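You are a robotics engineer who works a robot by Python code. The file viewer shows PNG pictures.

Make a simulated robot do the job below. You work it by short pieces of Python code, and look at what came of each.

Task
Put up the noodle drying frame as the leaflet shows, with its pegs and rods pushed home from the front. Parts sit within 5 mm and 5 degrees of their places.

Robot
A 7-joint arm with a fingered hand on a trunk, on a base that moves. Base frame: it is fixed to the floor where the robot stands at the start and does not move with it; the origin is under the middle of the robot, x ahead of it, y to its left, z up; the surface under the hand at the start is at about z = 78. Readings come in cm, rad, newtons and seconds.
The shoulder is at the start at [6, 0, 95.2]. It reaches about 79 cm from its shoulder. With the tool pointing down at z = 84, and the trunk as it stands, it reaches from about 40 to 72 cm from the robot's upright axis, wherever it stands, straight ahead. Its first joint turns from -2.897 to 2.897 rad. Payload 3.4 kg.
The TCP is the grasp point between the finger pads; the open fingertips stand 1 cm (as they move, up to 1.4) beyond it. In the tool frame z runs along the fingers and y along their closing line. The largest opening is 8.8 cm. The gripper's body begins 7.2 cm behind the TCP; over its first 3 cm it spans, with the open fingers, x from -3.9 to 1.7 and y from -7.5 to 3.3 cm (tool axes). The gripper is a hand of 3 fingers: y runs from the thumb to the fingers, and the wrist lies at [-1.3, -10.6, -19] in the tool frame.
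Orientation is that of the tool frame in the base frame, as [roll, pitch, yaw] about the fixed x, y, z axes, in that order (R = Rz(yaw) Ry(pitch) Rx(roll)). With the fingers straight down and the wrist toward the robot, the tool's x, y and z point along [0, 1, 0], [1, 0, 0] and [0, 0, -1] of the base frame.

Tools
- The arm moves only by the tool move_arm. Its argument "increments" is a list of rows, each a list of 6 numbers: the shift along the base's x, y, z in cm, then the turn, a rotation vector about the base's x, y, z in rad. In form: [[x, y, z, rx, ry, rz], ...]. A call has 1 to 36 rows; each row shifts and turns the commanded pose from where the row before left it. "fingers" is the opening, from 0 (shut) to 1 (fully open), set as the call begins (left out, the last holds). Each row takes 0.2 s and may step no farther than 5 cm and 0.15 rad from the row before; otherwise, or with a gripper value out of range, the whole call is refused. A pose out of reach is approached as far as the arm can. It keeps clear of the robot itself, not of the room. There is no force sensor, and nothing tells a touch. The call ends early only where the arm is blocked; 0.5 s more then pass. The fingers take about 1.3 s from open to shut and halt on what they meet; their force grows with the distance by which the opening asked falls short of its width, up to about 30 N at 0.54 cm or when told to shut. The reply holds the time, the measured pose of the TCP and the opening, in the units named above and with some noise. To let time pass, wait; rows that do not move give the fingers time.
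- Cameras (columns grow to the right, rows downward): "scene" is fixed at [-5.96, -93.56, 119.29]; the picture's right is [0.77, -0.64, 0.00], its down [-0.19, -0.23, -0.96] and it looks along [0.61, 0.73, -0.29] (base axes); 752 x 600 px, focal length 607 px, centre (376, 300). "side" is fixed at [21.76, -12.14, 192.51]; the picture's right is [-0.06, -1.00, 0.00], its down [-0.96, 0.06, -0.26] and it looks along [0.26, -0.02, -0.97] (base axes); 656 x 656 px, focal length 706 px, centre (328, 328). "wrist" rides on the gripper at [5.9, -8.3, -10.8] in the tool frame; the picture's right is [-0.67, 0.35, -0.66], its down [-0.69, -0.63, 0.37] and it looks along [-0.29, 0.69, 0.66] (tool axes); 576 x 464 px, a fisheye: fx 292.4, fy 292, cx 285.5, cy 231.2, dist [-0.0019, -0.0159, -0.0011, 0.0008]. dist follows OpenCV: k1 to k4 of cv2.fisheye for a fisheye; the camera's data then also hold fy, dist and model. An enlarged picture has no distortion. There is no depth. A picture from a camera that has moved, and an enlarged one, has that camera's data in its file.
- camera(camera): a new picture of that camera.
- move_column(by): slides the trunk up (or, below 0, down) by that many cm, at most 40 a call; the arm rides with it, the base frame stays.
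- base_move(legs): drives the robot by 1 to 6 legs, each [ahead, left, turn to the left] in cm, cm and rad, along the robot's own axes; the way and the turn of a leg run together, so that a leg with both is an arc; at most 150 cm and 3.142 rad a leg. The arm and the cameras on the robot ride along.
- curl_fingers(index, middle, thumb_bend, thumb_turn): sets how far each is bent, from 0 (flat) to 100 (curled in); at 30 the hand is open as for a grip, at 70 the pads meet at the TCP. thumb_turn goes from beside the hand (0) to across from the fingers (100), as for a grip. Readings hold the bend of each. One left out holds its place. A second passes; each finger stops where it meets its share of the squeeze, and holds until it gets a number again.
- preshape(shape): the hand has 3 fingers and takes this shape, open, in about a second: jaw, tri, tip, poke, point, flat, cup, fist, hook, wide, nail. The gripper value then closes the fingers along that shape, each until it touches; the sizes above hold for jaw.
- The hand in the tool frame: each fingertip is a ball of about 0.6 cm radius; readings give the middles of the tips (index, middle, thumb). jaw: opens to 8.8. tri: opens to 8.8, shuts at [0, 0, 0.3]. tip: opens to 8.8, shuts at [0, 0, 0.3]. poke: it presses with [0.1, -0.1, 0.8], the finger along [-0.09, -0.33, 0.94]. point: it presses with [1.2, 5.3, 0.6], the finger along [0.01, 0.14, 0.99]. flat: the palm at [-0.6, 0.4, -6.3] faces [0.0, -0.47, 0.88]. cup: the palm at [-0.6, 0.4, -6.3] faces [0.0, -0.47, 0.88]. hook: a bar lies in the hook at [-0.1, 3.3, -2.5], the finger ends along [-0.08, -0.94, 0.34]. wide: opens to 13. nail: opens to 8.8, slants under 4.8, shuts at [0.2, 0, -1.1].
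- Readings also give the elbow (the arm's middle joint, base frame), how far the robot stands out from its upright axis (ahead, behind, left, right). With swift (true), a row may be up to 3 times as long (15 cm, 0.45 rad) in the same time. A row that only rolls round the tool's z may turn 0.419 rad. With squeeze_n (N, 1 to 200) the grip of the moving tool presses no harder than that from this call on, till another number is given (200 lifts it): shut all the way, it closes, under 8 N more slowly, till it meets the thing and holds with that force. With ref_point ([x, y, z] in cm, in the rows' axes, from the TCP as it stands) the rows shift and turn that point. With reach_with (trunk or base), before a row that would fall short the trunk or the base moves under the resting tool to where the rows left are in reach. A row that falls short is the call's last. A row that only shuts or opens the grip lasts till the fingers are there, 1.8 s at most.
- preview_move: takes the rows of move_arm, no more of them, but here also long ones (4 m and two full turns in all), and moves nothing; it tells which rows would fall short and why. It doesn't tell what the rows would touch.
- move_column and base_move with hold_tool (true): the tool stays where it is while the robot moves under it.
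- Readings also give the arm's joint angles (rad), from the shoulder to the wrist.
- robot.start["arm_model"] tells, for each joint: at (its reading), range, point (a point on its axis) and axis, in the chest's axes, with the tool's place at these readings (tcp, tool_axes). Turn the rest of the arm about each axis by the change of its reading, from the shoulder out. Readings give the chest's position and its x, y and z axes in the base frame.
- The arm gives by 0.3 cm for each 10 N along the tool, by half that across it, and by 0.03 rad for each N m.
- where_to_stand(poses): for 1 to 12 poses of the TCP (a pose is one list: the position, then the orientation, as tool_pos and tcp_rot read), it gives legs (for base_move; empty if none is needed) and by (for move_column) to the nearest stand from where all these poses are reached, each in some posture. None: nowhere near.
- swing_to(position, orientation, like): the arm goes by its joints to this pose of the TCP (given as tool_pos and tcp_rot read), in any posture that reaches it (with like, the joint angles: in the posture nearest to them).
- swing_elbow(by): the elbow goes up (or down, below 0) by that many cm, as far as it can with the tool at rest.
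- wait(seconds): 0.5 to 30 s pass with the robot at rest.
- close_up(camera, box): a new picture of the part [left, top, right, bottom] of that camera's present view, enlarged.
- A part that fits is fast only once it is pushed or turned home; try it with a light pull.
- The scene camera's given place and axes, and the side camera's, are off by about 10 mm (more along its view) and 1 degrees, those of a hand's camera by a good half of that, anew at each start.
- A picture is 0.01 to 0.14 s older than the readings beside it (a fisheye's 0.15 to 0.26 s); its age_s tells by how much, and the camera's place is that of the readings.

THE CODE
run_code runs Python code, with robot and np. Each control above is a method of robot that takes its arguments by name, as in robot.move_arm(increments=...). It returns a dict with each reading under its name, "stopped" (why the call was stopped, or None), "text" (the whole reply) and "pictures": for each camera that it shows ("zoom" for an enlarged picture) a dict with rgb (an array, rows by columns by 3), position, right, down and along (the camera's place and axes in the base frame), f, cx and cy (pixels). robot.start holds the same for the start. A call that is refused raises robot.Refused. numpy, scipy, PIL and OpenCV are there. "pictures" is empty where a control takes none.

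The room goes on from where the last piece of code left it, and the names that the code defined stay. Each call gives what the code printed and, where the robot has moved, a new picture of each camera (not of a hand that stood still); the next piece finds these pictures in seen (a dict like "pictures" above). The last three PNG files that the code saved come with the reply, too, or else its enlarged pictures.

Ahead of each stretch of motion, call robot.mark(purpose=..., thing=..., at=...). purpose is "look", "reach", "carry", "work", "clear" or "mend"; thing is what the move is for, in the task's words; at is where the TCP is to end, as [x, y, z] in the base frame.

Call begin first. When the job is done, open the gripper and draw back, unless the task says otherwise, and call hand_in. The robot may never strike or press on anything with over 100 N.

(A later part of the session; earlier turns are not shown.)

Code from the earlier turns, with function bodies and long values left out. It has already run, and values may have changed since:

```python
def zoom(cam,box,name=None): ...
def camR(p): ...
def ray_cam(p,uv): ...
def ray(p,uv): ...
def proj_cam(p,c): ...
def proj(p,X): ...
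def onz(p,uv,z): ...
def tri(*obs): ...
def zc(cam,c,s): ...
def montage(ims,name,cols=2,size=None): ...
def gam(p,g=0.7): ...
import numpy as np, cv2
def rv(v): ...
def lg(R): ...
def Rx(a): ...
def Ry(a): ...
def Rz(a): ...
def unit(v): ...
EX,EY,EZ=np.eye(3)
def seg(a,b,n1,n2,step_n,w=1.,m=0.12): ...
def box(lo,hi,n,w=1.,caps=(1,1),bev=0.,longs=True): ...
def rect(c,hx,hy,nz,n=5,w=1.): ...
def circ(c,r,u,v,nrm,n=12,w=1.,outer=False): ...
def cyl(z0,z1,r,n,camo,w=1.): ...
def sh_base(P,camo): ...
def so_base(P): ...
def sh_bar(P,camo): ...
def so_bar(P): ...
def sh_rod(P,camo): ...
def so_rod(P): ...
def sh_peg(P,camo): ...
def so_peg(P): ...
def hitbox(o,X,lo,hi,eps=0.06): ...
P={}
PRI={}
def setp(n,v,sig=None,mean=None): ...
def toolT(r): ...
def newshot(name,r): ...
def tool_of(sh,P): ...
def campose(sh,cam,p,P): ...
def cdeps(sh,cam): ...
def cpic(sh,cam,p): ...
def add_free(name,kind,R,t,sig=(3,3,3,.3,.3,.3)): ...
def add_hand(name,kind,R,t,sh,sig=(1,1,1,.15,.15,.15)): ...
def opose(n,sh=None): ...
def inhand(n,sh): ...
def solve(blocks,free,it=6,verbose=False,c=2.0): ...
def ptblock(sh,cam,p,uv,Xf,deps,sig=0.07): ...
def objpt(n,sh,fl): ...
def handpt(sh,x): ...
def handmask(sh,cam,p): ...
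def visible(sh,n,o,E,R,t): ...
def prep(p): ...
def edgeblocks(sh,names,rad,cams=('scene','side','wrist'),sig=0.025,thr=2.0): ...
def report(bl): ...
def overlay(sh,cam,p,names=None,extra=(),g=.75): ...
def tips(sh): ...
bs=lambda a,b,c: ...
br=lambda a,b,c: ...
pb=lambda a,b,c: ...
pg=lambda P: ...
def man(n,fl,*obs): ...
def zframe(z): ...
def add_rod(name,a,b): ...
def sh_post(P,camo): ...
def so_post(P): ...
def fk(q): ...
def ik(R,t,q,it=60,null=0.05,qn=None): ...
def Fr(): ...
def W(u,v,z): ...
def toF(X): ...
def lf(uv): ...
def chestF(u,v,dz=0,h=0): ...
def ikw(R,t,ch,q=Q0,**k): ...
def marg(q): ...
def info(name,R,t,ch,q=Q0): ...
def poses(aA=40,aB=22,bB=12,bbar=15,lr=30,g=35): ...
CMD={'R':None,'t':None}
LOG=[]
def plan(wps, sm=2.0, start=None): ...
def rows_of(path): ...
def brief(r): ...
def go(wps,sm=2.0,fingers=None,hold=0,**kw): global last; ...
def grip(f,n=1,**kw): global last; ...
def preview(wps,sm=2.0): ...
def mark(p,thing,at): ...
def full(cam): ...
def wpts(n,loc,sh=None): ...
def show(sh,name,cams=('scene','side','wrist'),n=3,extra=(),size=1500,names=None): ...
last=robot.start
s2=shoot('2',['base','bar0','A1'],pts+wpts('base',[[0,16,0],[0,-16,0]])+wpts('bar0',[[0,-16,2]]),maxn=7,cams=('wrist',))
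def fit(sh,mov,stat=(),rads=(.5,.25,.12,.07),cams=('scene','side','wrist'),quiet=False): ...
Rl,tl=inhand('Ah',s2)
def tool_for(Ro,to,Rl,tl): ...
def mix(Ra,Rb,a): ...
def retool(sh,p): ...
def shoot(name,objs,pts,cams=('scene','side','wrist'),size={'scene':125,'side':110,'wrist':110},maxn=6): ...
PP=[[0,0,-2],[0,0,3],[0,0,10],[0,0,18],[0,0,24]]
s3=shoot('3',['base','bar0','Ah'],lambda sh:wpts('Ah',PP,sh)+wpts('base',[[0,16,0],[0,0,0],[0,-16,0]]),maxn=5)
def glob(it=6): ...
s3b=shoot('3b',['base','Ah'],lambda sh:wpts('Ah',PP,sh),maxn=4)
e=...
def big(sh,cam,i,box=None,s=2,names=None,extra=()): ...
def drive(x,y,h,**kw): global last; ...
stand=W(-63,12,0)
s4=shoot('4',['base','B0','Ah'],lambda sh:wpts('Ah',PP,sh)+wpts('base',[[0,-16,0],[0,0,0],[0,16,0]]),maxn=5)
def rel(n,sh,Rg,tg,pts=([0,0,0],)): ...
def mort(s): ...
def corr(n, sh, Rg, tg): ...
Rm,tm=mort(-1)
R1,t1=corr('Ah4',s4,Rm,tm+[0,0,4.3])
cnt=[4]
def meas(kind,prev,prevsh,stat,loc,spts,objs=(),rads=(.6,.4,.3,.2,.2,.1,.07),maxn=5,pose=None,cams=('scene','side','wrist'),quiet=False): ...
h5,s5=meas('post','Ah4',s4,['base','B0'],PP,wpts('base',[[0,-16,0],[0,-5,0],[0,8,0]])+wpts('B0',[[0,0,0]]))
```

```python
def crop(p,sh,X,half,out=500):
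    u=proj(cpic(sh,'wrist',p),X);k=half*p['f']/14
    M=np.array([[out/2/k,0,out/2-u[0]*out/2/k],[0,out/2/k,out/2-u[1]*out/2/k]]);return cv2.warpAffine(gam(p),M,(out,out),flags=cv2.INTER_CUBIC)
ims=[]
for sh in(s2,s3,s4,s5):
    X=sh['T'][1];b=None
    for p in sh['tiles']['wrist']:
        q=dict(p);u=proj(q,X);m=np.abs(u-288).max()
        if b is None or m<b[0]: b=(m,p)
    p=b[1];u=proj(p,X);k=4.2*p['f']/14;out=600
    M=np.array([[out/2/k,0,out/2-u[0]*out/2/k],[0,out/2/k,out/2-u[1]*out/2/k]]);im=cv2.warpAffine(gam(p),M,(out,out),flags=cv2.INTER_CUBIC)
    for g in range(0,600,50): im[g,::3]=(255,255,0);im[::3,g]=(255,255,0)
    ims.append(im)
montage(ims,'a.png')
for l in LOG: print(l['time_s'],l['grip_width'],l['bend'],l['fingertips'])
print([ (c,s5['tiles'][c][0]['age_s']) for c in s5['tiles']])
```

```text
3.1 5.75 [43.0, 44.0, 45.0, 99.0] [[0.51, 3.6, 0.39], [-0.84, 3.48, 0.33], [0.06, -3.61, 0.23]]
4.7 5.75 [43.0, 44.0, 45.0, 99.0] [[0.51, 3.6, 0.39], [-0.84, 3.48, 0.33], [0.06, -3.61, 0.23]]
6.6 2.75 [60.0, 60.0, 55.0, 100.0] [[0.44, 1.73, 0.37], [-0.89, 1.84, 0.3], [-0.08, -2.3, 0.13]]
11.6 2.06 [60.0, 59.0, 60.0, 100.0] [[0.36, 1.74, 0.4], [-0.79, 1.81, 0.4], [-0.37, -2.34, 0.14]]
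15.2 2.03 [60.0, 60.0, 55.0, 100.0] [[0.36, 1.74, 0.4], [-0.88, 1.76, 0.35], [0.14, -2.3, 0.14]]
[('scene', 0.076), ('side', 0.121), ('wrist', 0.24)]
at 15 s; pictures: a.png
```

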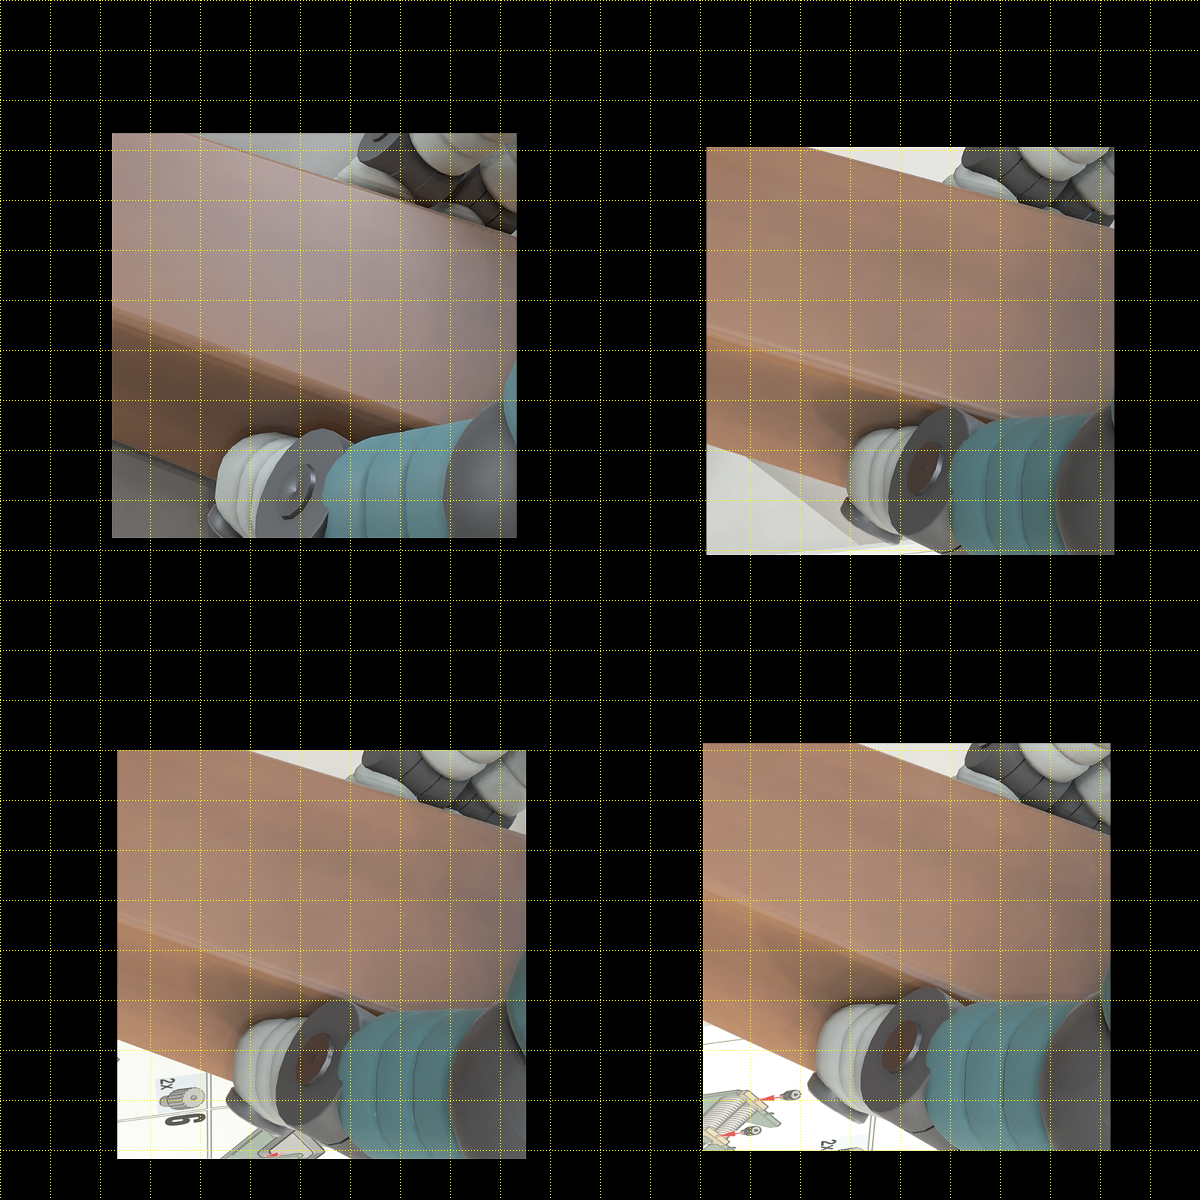

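```python
mark('mend','near post',CMD['t'])
grip(0,n=4,squeeze_n=14)
SPR=wpts('base',[[0,-16,0],[0,-5,0],[0,8,0]])+wpts('B0',[[0,0,0]])
h6,s6=meas('post',h5,s5,['base','B0'],PP,SPR)
rel(h6,s6,*mort(-1),pts=[[0,0,-3.3],[0,0,10]])
show(s6,'a.png',n=3,extra=tips(s6))
```

```text
t 16.3 stopped None | tcpF [  0.17 -14.62  96.72] err [-0.16  0.13  0.1 ] [ 0.    -0.002  0.003] grip 2.38 | q [-0.358, 0.815, -1.045, 1.279, 0.351, 0.396, -0.703] chest [12.12, -20.35, 95.27]
tips [[0.51, 1.74, 0.4], [-0.93, 1.79, 0.38], [-0.21, -2.4, 0.24]] bend [60.0, 59.0, 59.0, 100.0]
('6', 'scene', 'posth6') 40 med|r| mm 0.25 in 0.95
('6', 'side', 'posth6') 46 med|r| mm 0.34 in 0.85
('6', 'wrist', 'posth6') 13 med|r| mm 0.25 in 0.69
('6', 'wrist', 'base') 23 med|r| mm 0.08 in 1.00
('6', 'wrist', 'B0') 30 med|r| mm 0.20 in 1.00
T [ 0.094  0.078  0.048 -0.006  0.003  0.002]
posth6 posF [  0.286 -14.639  86.206] sd [0.032 0.026 0.038 0.007 0.003 0.006]
in-hand change [-0.078 -0.499 -0.229] [-0.034  0.    -0.055]
posth6 rot err (F axes) [ 0.01  -0.044  0.02 ] pts [array([0.43 , 0.391, 4.246]), array([-0.153,  0.246,  4.232])]
at 16 s; pictures: scene, wrist, side, a.png
```

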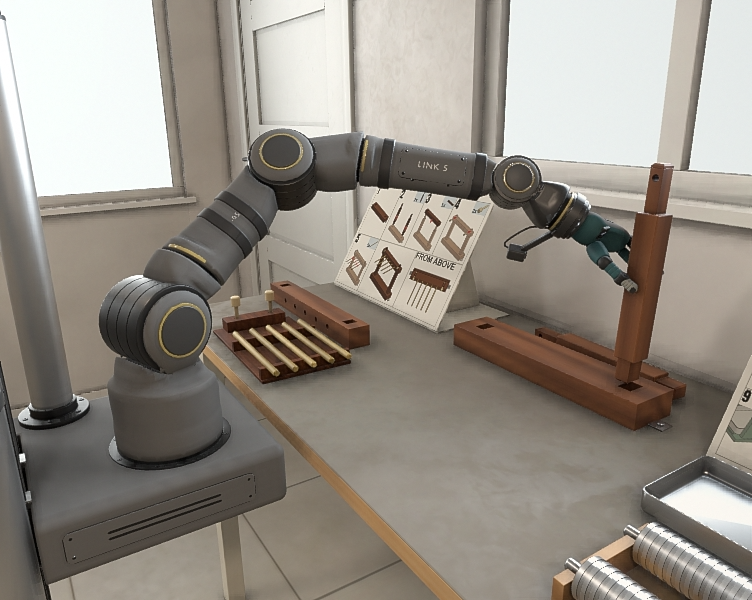

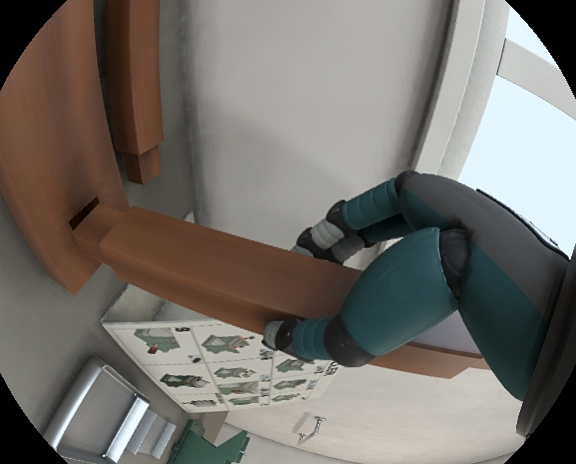

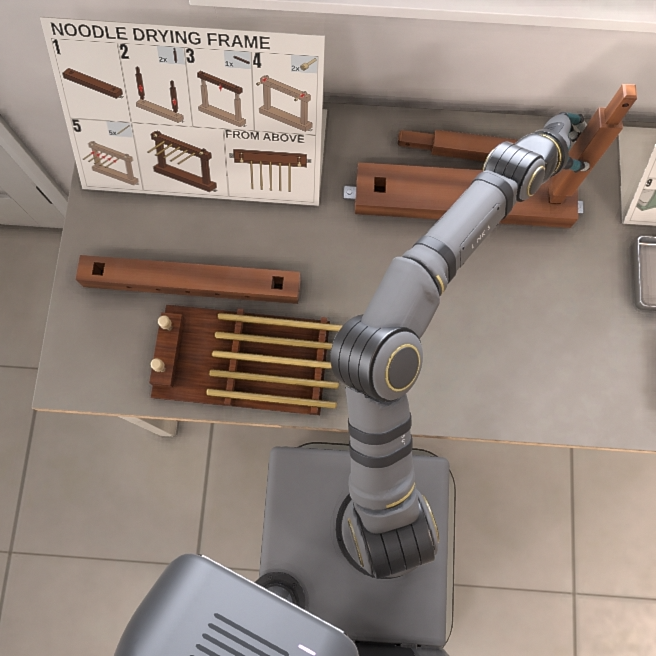

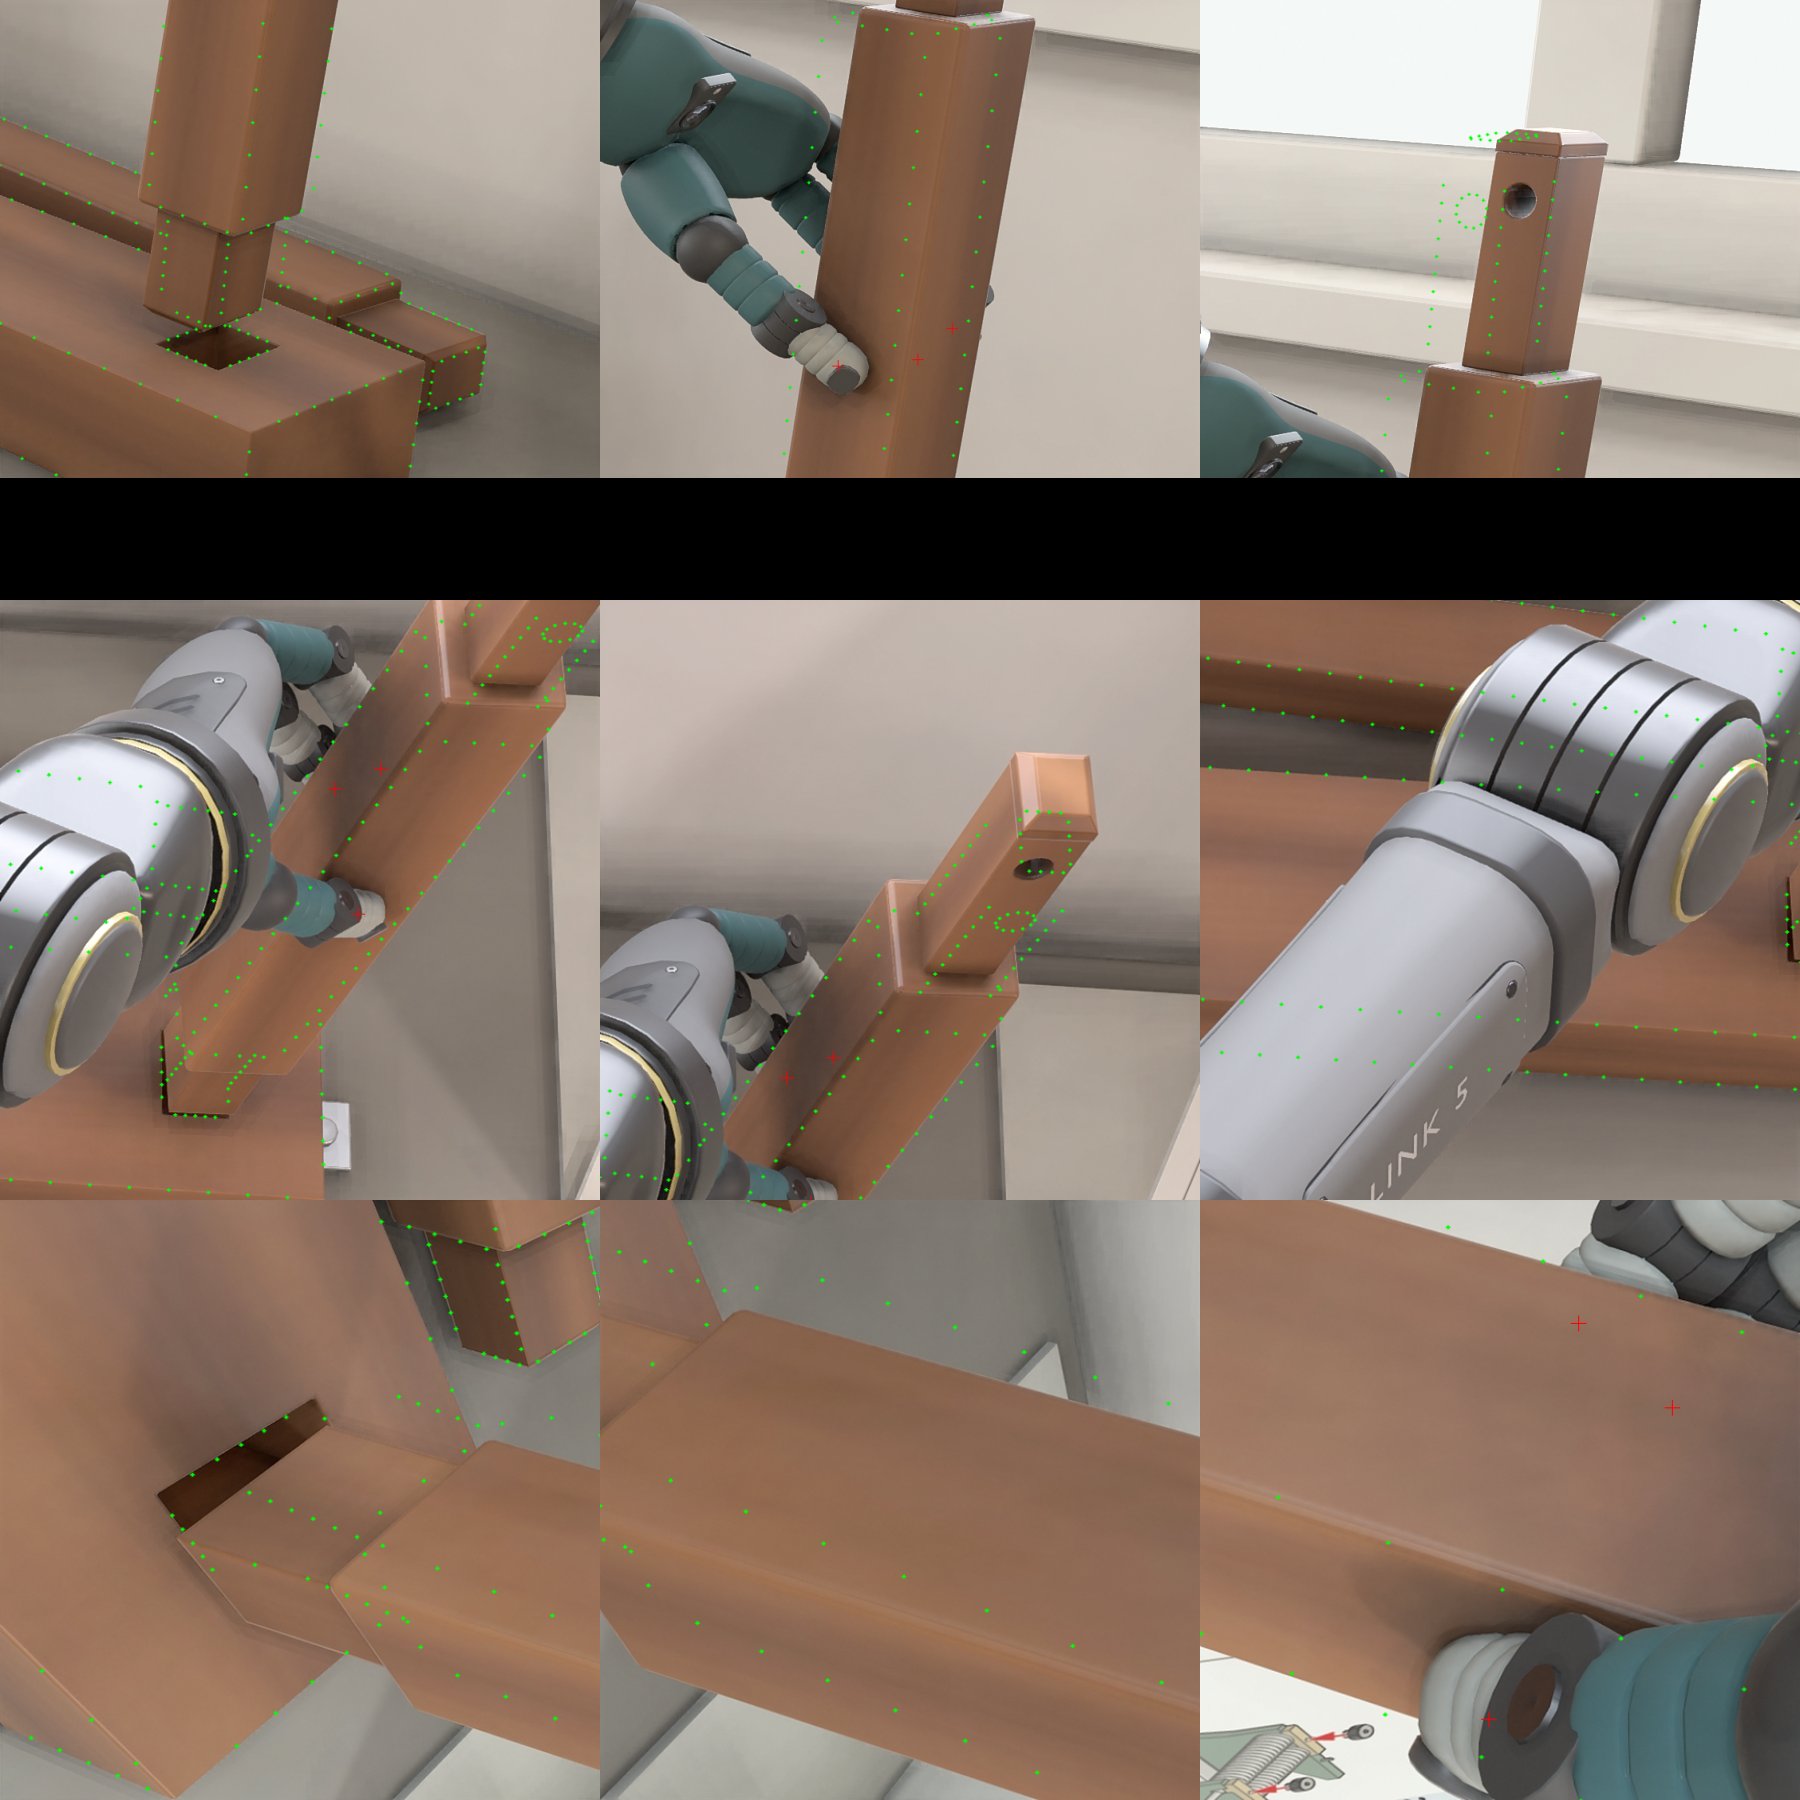

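```python
def score(e): return sum(np.sum(np.abs(f(P)/f.info[4])<.04) for d,f,r in e)
def multifit(sh,h,starts,stat,rads=(.5,.3,.2,.1,.07)):
    n='T'+sh['name'];P[n]=np.zeros(6);fit(sh,[],stat,rads=(),quiet=True) if False else None
    pri=PRI[n]
    if stat and sh['tiles']['wrist']:
        PRI[n]=(np.zeros(6),np.array([.15]*3+[.004]*3))
        for rad in(.4,.2,.08): es=edgeblocks(sh,stat,rad,cams=('wrist',));solve(es,[n],c=rad/.04)
    else: es=[]
    best=None;T0_=P[n].copy()
    for p0 in starts:
        P[h]=np.array(p0,float);P[n]=T0_.copy()
        for rad in rads:
            e=edgeblocks(sh,[h],rad);solve(e+es,[h]+([n] if es and rad<.25 else []),c=rad/.04,it=4)
        s=score(e)
        if best is None or s>best[0]: best=(s,P[h].copy(),P[n].copy(),e)
    P[h],P[n]=best[1],best[2];PRI[n]=pri;sh['e']=best[3];sh['es']=es;return best[0]
def zstarts(h,angs,axis=EZ):
    p=PRI[h][0];return [np.r_[rv(a*axis)@p[:3],a*axis] for a in angs]
def meas(kind,prev,prevsh,stat,loc,spts,objs=(),angs=(0,-.07,.07,-.14,.14),maxn=5,pose=None,cams=('scene','side','wrist'),rads=(.5,.3,.2,.1,.07),quiet=False):
    cnt[0]+=1;nm=str(cnt[0]);h=kind+'h'+nm
    def pf(sh):
        add_hand(h,kind,*(pose or opose(prev,sh)),sh);return wpts(h,loc,sh)+list(spts)
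    sh=shoot(nm,list(stat)+list(objs)+[h],pf,maxn=maxn,cams=cams)
    s=multifit(sh,h,zstarts(h,angs),stat,rads)
    if not quiet: report(sh['e']+sh['es'])
    print('score',s,'T',P['T'+nm]);Rl,tl=inhand(h,sh)
    if prev is not None and prevsh is not None:
        Rp,tp=inhand(prev,prevsh);print('in-hand change',(tl-tp).round(3),lg(Rl@Rp.T).round(3))
    return h,sh
print(multifit(s6,h6,zstarts(h6,[-.1,-.15,-.2]),['base','B0']));report(s6['e'])
rel(h6,s6,*mort(-1),pts=[[0,0,-3.3],[0,0,10]])
for h,s in(('Ah',s3),('Ah4',s4),(h5,s5),(h6,s6)):
    o=P[h].copy();res=[]
    for cam in('scene','side','wrist'):
        P[h]=o.copy();pr=PRI[h];PRI[h]=(o,np.array([.1]*3+[.02]*3))
        for rad in(.2,.1,.07): solve(edgeblocks(s,[h],rad,cams=(cam,)),[h],c=rad/.04)
        res.append(lg(inhand(h,s)[0]@Rl.T).round(3));PRI[h]=pr
    P[h]=o;print(h,res)
last=robot.wait(seconds=0.7);print(last['time_s'],last['grip_width'],last['fingertips'],last['bend'])
h7,s7=meas('post',h6,s6,['base','B0'],PP,SPR)
rel(h7,s7,*mort(-1),pts=[[0,0,-3.3],[0,0,10]])
show(s7,'a.png',n=2,extra=tips(s7))
```

```text
282
('6', 'scene', 'posth6') 126 med|r| mm 0.11 in 0.98
('6', 'side', 'posth6') 132 med|r| mm 0.23 in 0.95
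('6', 'wrist', 'posth6') 65 med|r| mm 0.08 in 0.97
posth6 rot err (F axes) [0.022 0.043 0.033] pts [array([-0.622,  0.285,  4.356]), array([-0.042, -0.005,  4.34 ])]
Ah [array([ 0.005,  0.014, -0.1  ]), array([ 0.005,  0.018, -0.094]), array([ 0.003,  0.021, -0.097])]
Ah4 [array([ 0.004,  0.002, -0.009]), array([ 0.013,  0.01 , -0.021]), array([ 0.01 , -0.001, -0.018])]
posth5 [array([0.008, 0.012, 0.052]), array([0.003, 0.016, 0.063]), array([-0.001,  0.01 ,  0.071])]
posth6 [array([ 0.013,  0.025, -0.074]), array([ 0.014,  0.025, -0.069]), array([ 0.018,  0.022, -0.07 ])]
17.0 2.49 [[0.62, 1.64, 0.24], [-0.87, 1.83, 0.33], [-0.21, -2.4, 0.24]] [60.0, 59.0, 56.0, 100.0]
('7', 'scene', 'posth7') 141 med|r| mm 0.08 in 0.99
('7', 'side', 'posth7') 134 med|r| mm 0.12 in 0.98
('7', 'wrist', 'posth7') 64 med|r| mm 0.06 in 0.97
('7', 'wrist', 'base') 27 med|r| mm 0.03 in 1.00
('7', 'wrist', 'B0') 60 med|r| mm 0.07 in 1.00
score 313 T [ 0.024 -0.032  0.042 -0.    -0.     0.003]
in-hand change [ 0.189  0.149 -0.095] [-0.004  0.012  0.019]
posth7 rot err (F axes) [0.032 0.03  0.031] pts [array([-0.449,  0.468,  4.313]), array([-0.048,  0.054,  4.3  ])]
at 17 s; pictures: scene, wrist, side, a.png
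```

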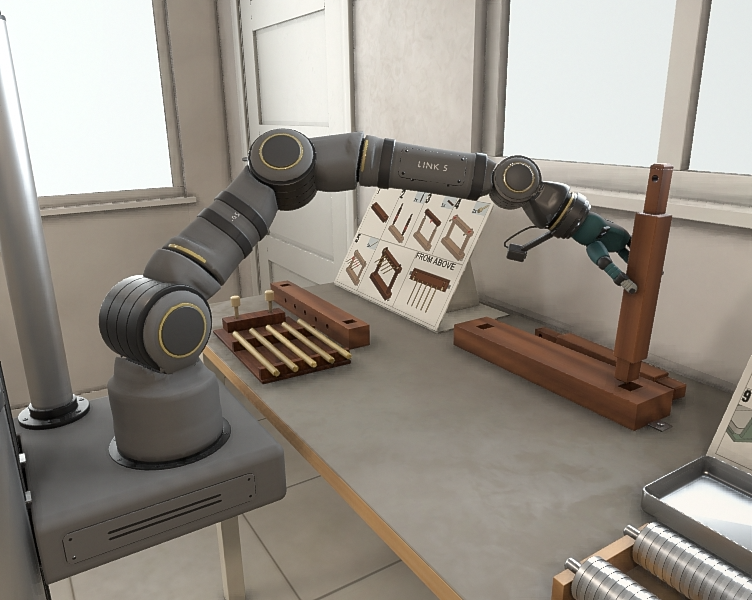

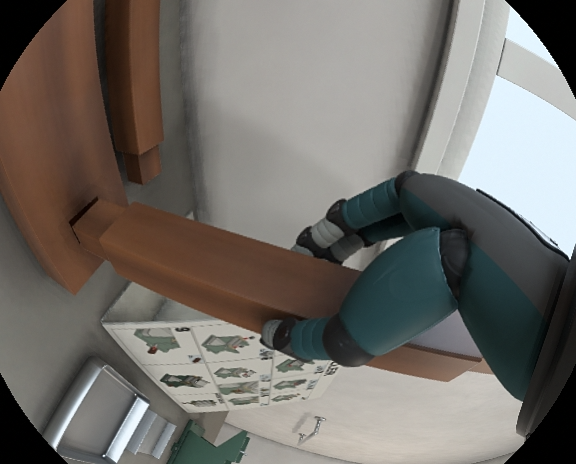

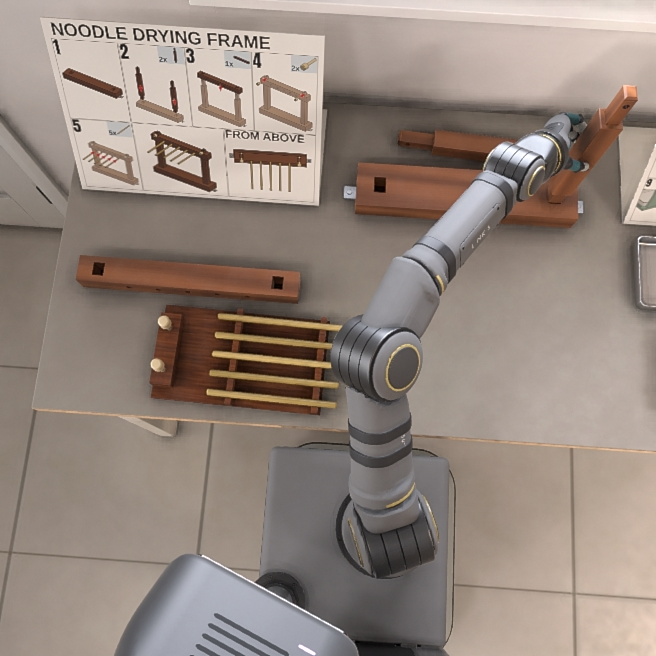

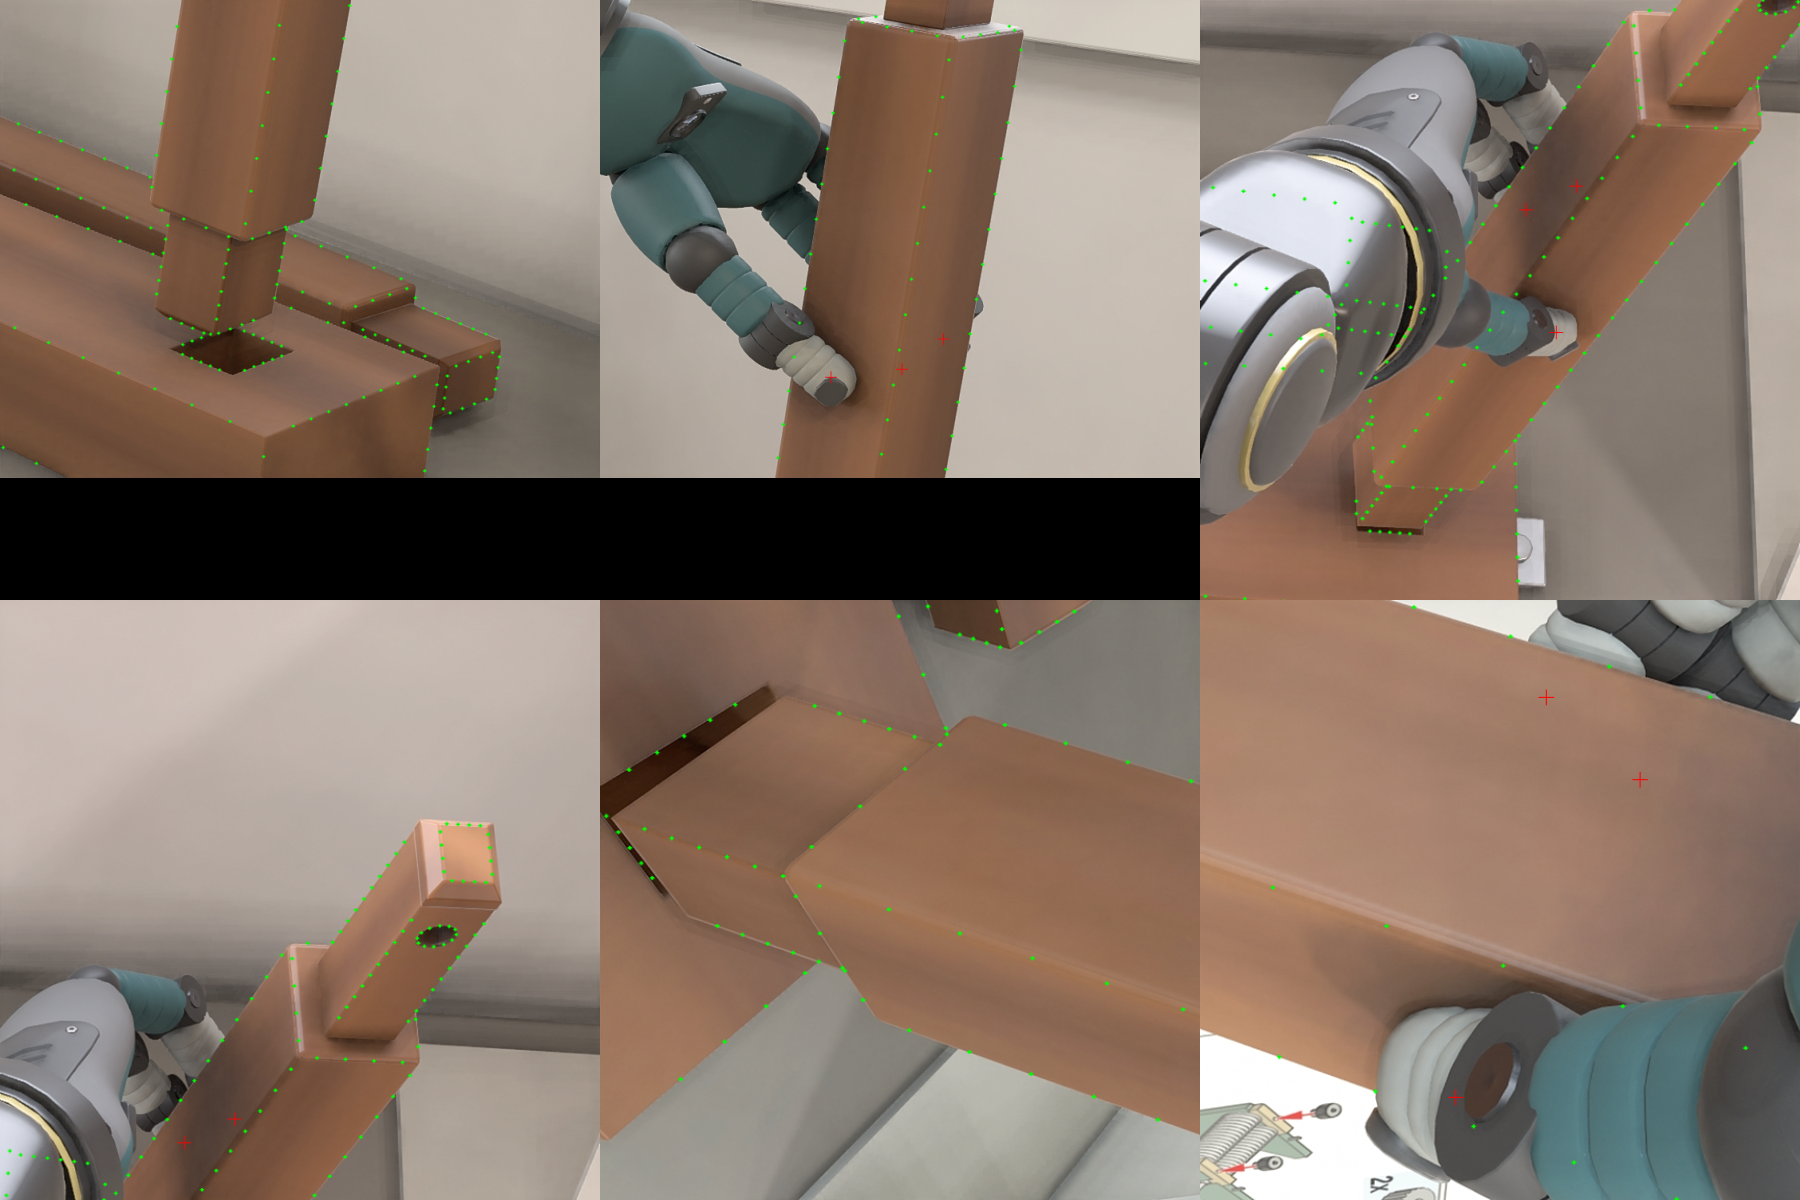

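```python
mark('carry','near post',W(0,-15,92.3))
Rm,tm=mort(-1)
R1,t1=corr(h7,s7,Rm,tm+[0,0,3.8])
go([(R1,t1,.5,.03)],sm=1.5,hold=1)
h8,s8=meas('post',h7,s7,['base','B0'],PP,SPR,angs=(0,-.07,.07))
rel(h8,s8,*mort(-1),pts=[[0,0,-3.3],[0,0,10]])
show(s8,'a.png',n=1,extra=tips(s8))
```

```text
t 18.3 stopped None | tcpF [  0.3 -14.8  96.2] err [-0.1  -0.    0.08] [-0.003  0.001 -0.005] grip 2.51 | q [-0.403, 0.869, -1.11, 1.304, 0.346, 0.358, -0.625] chest [12.13, -20.34, 95.27]
('8', 'scene', 'posth8') 139 med|r| mm 0.09 in 0.99
('8', 'side', 'posth8') 135 med|r| mm 0.13 in 0.96
('8', 'wrist', 'posth8') 64 med|r| mm 0.07 in 1.00
('8', 'wrist', 'base') 22 med|r| mm 0.11 in 1.00
('8', 'wrist', 'B0') 54 med|r| mm 0.12 in 0.94
score 311 T [0.004 0.011 0.081 0.001 0.    0.01 ]
in-hand change [0.02  0.486 0.115] [-0.003 -0.014  0.06 ]
posth8 rot err (F axes) [-0.013 -0.045 -0.033] pts [array([ 0.6  , -0.195,  3.773]), array([ 0.004, -0.016,  3.759])]
at 18 s; pictures: scene, wrist, side, a.png
```

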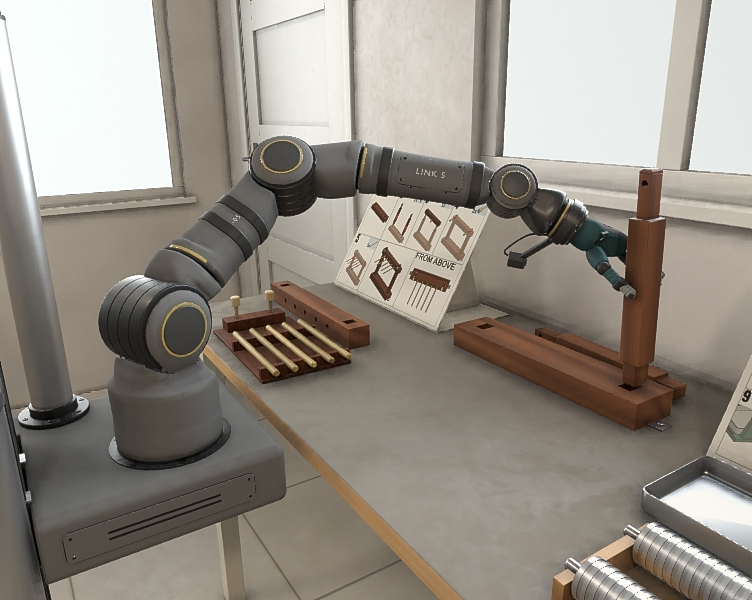

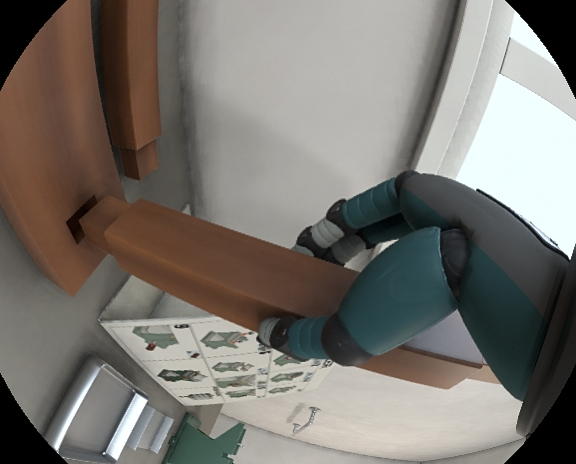

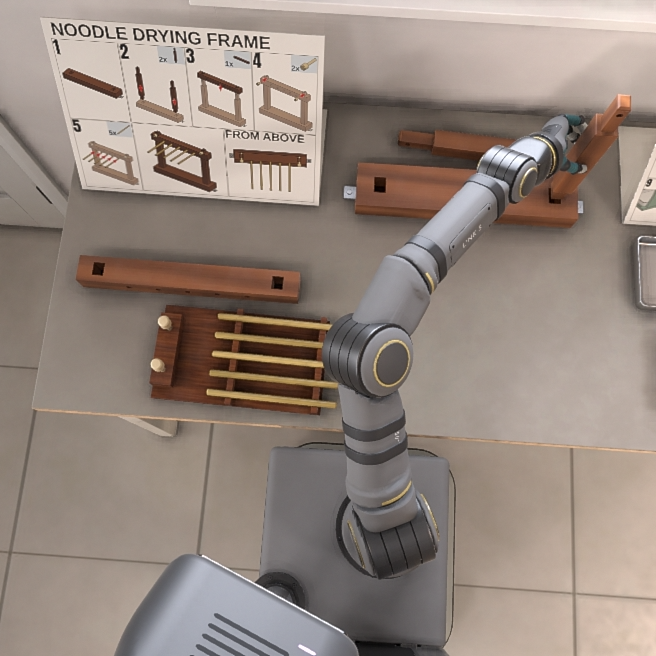

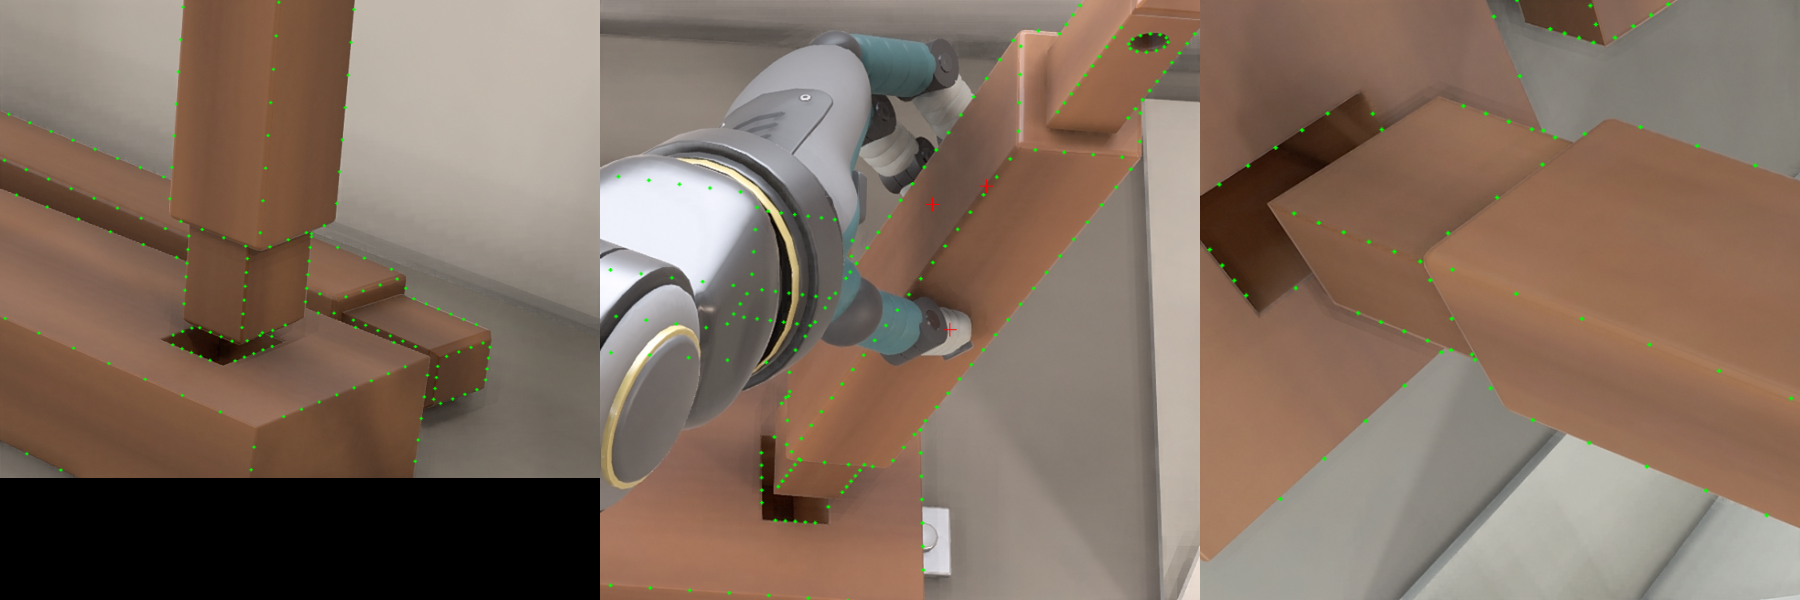

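```python
def drift(n,sh,dt,rate):
    R,t=opose(n,sh);Rt,tt=tool_of(sh,P);Dm=rv(Rt@np.array(rate)*dt);g=t+R@[0,0,10]
    return Dm@R,g+Dm@(t-g)
def corr2(pose,sh,Rg,tg):
    R,t=pose;Dm=Rg@R.T;Rt,tt=tool_of(sh,P);Rc,tc=sh['cmd']
    return Dm@Rc,tc+(tg+Dm@(tt-t)-tt)
def raw(poses,**kw):
    global last
    path=[(CMD['R'],CMD['t'])]+poses;last=robot.move_arm(increments=rows_of(path),**kw);CMD['R'],CMD['t']=poses[-1];LOG.append({k:v for k,v in last.items() if k!='pictures'});brief(last)
    if last['stopped']: print(last['text']);CMD['R'],CMD['t']=toolT(last)
po=drift(h8,s8,.8,[-.002,-.009,.045])
R1,t1=corr2(po,s8,Rm,tm+[0,0,3.67]);print(lg(R1@CMD['R'].T),t1-CMD['t'])
raw([(R1,t1),(R1,t1-[0,0,.4]),(R1,t1-[0,0,.95])])
h9,s9=meas('post',h8,s8,['base','B0'],PP,SPR,angs=(0,-.07,.07))
rel(h9,s9,*mort(-1),pts=[[0,0,-3.3],[0,0,10]])
show(s9,'a.png',n=1,extra=tips(s9))
```

```text
[0.029 0.071 0.054] [ 0.024  0.019 -0.106]
t 19.2 stopped None | tcpF [  0.46 -14.67  95.61] err [0.06 0.08 0.54] [-0.007  0.001  0.004] grip 2.57 | q [-0.333, 0.831, -1.011, 1.265, 0.332, 0.4, -0.735] chest [12.03, -20.31, 95.23]
('9', 'scene', 'posth9') 143 med|r| mm 0.09 in 0.99
('9', 'side', 'posth9') 131 med|r| mm 0.08 in 0.99
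('9', 'wrist', 'posth9') 67 med|r| mm 0.07 in 0.96
('9', 'wrist', 'base') 26 med|r| mm 0.06 in 1.00
('9', 'wrist', 'B0') 53 med|r| mm 0.06 in 1.00
score 318 T [ 0.009  0.082  0.016  0.004  0.002 -0.001]
in-hand change [-0.057 -0.028 -0.057] [-0.001  0.003 -0.005]
posth9 rot err (F axes) [0.006 0.034 0.023] pts [array([-0.351,  0.13 ,  3.299]), array([0.102, 0.059, 3.291])]
at 19 s; pictures: scene, wrist, side, a.png
```

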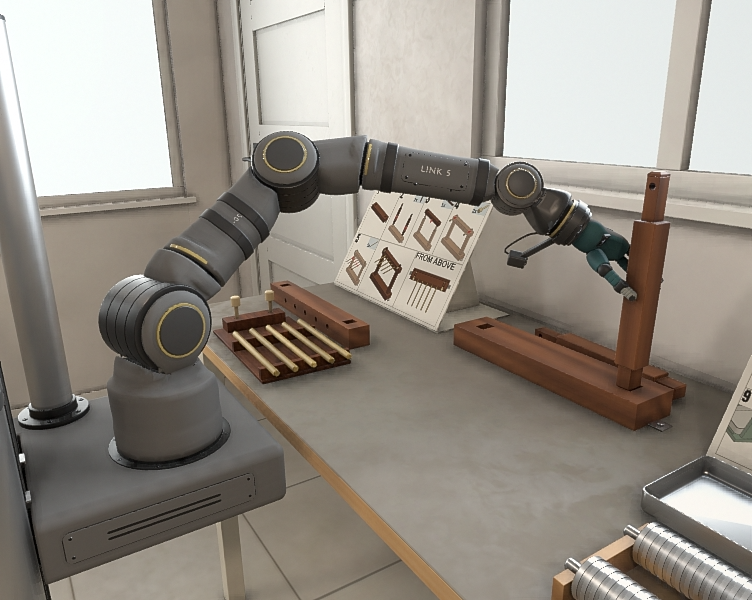

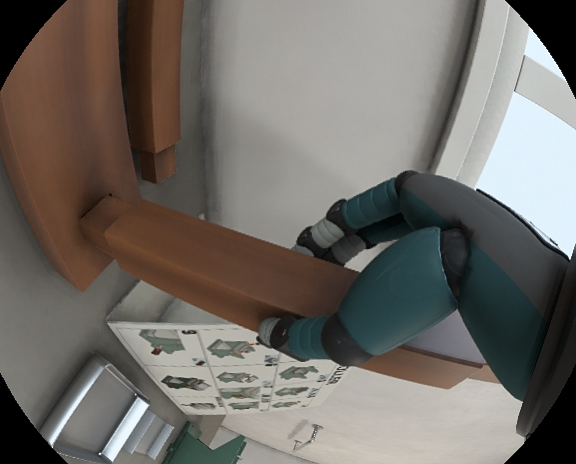

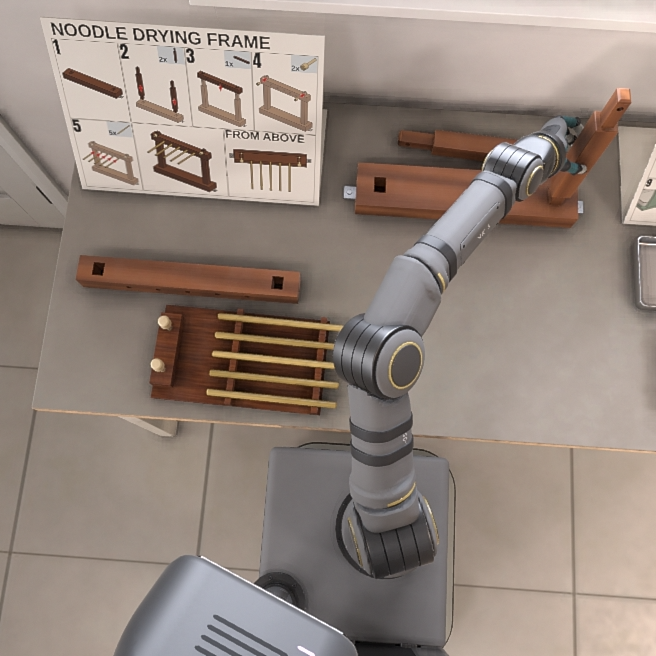

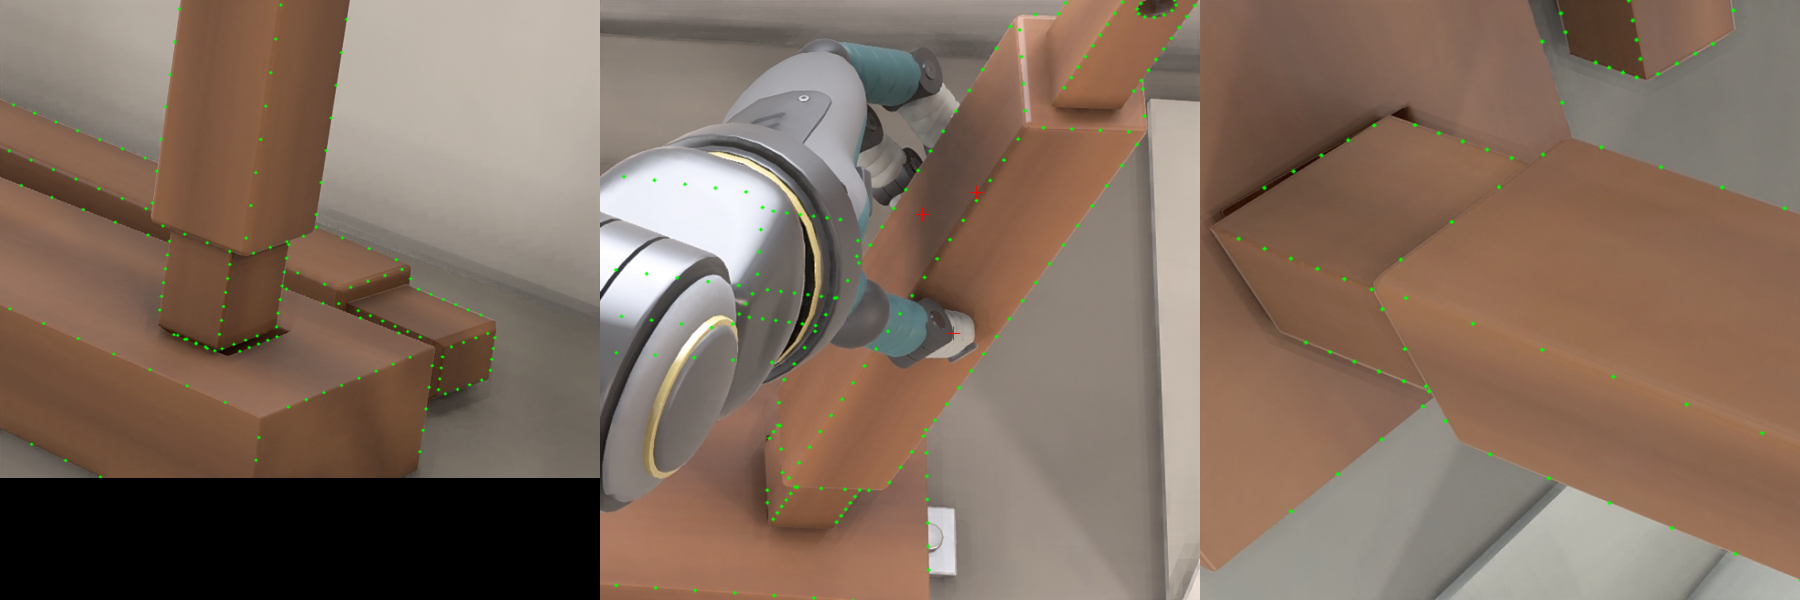

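```python
mark('mend','near post',W(0,-15,94.5))
R1,t1=corr(h8,s8,Rm,tm+[0,0,3.42])
raw([(mix(CMD['R'],R1,.3),t1),(R1,t1),(R1,t1-[0,0,.4]),(R1,t1-[0,0,.9])])
h10,s10=meas('post',h9,s9,['base','B0'],PP,SPR,angs=(0,-.07,.07))
rel(h10,s10,*mort(-1),pts=[[0,0,-3.3],[0,0,10]])
show(s10,'a.png',n=1,extra=tips(s10))
```

```text
t 20.4 stopped None | tcpF [  0.44 -14.71  94.93] err [0.04 0.05 0.06] [-0.001  0.003 -0.004] grip 2.57 | q [-0.367, 0.853, -1.049, 1.293, 0.332, 0.372, -0.675] chest [12.08, -20.35, 95.21]
('10', 'scene', 'posth10') 131 med|r| mm 0.08 in 0.99
('10', 'side', 'posth10') 133 med|r| mm 0.12 in 0.98
('10', 'wrist', 'posth10') 67 med|r| mm 0.09 in 0.94
('10', 'wrist', 'base') 27 med|r| mm 0.11 in 0.93
('10', 'wrist', 'B0') 55 med|r| mm 0.10 in 1.00
score 303 T [-0.071 -0.03   0.054  0.001 -0.003  0.002]
in-hand change [0.013 0.013 0.094] [ 0.002 -0.009  0.005]
posth10 rot err (F axes) [-0.007  0.001 -0.009] pts [array([0.022, 0.018, 2.587]), array([0.036, 0.117, 2.587])]
at 20 s; pictures: scene, wrist, side, a.png
```

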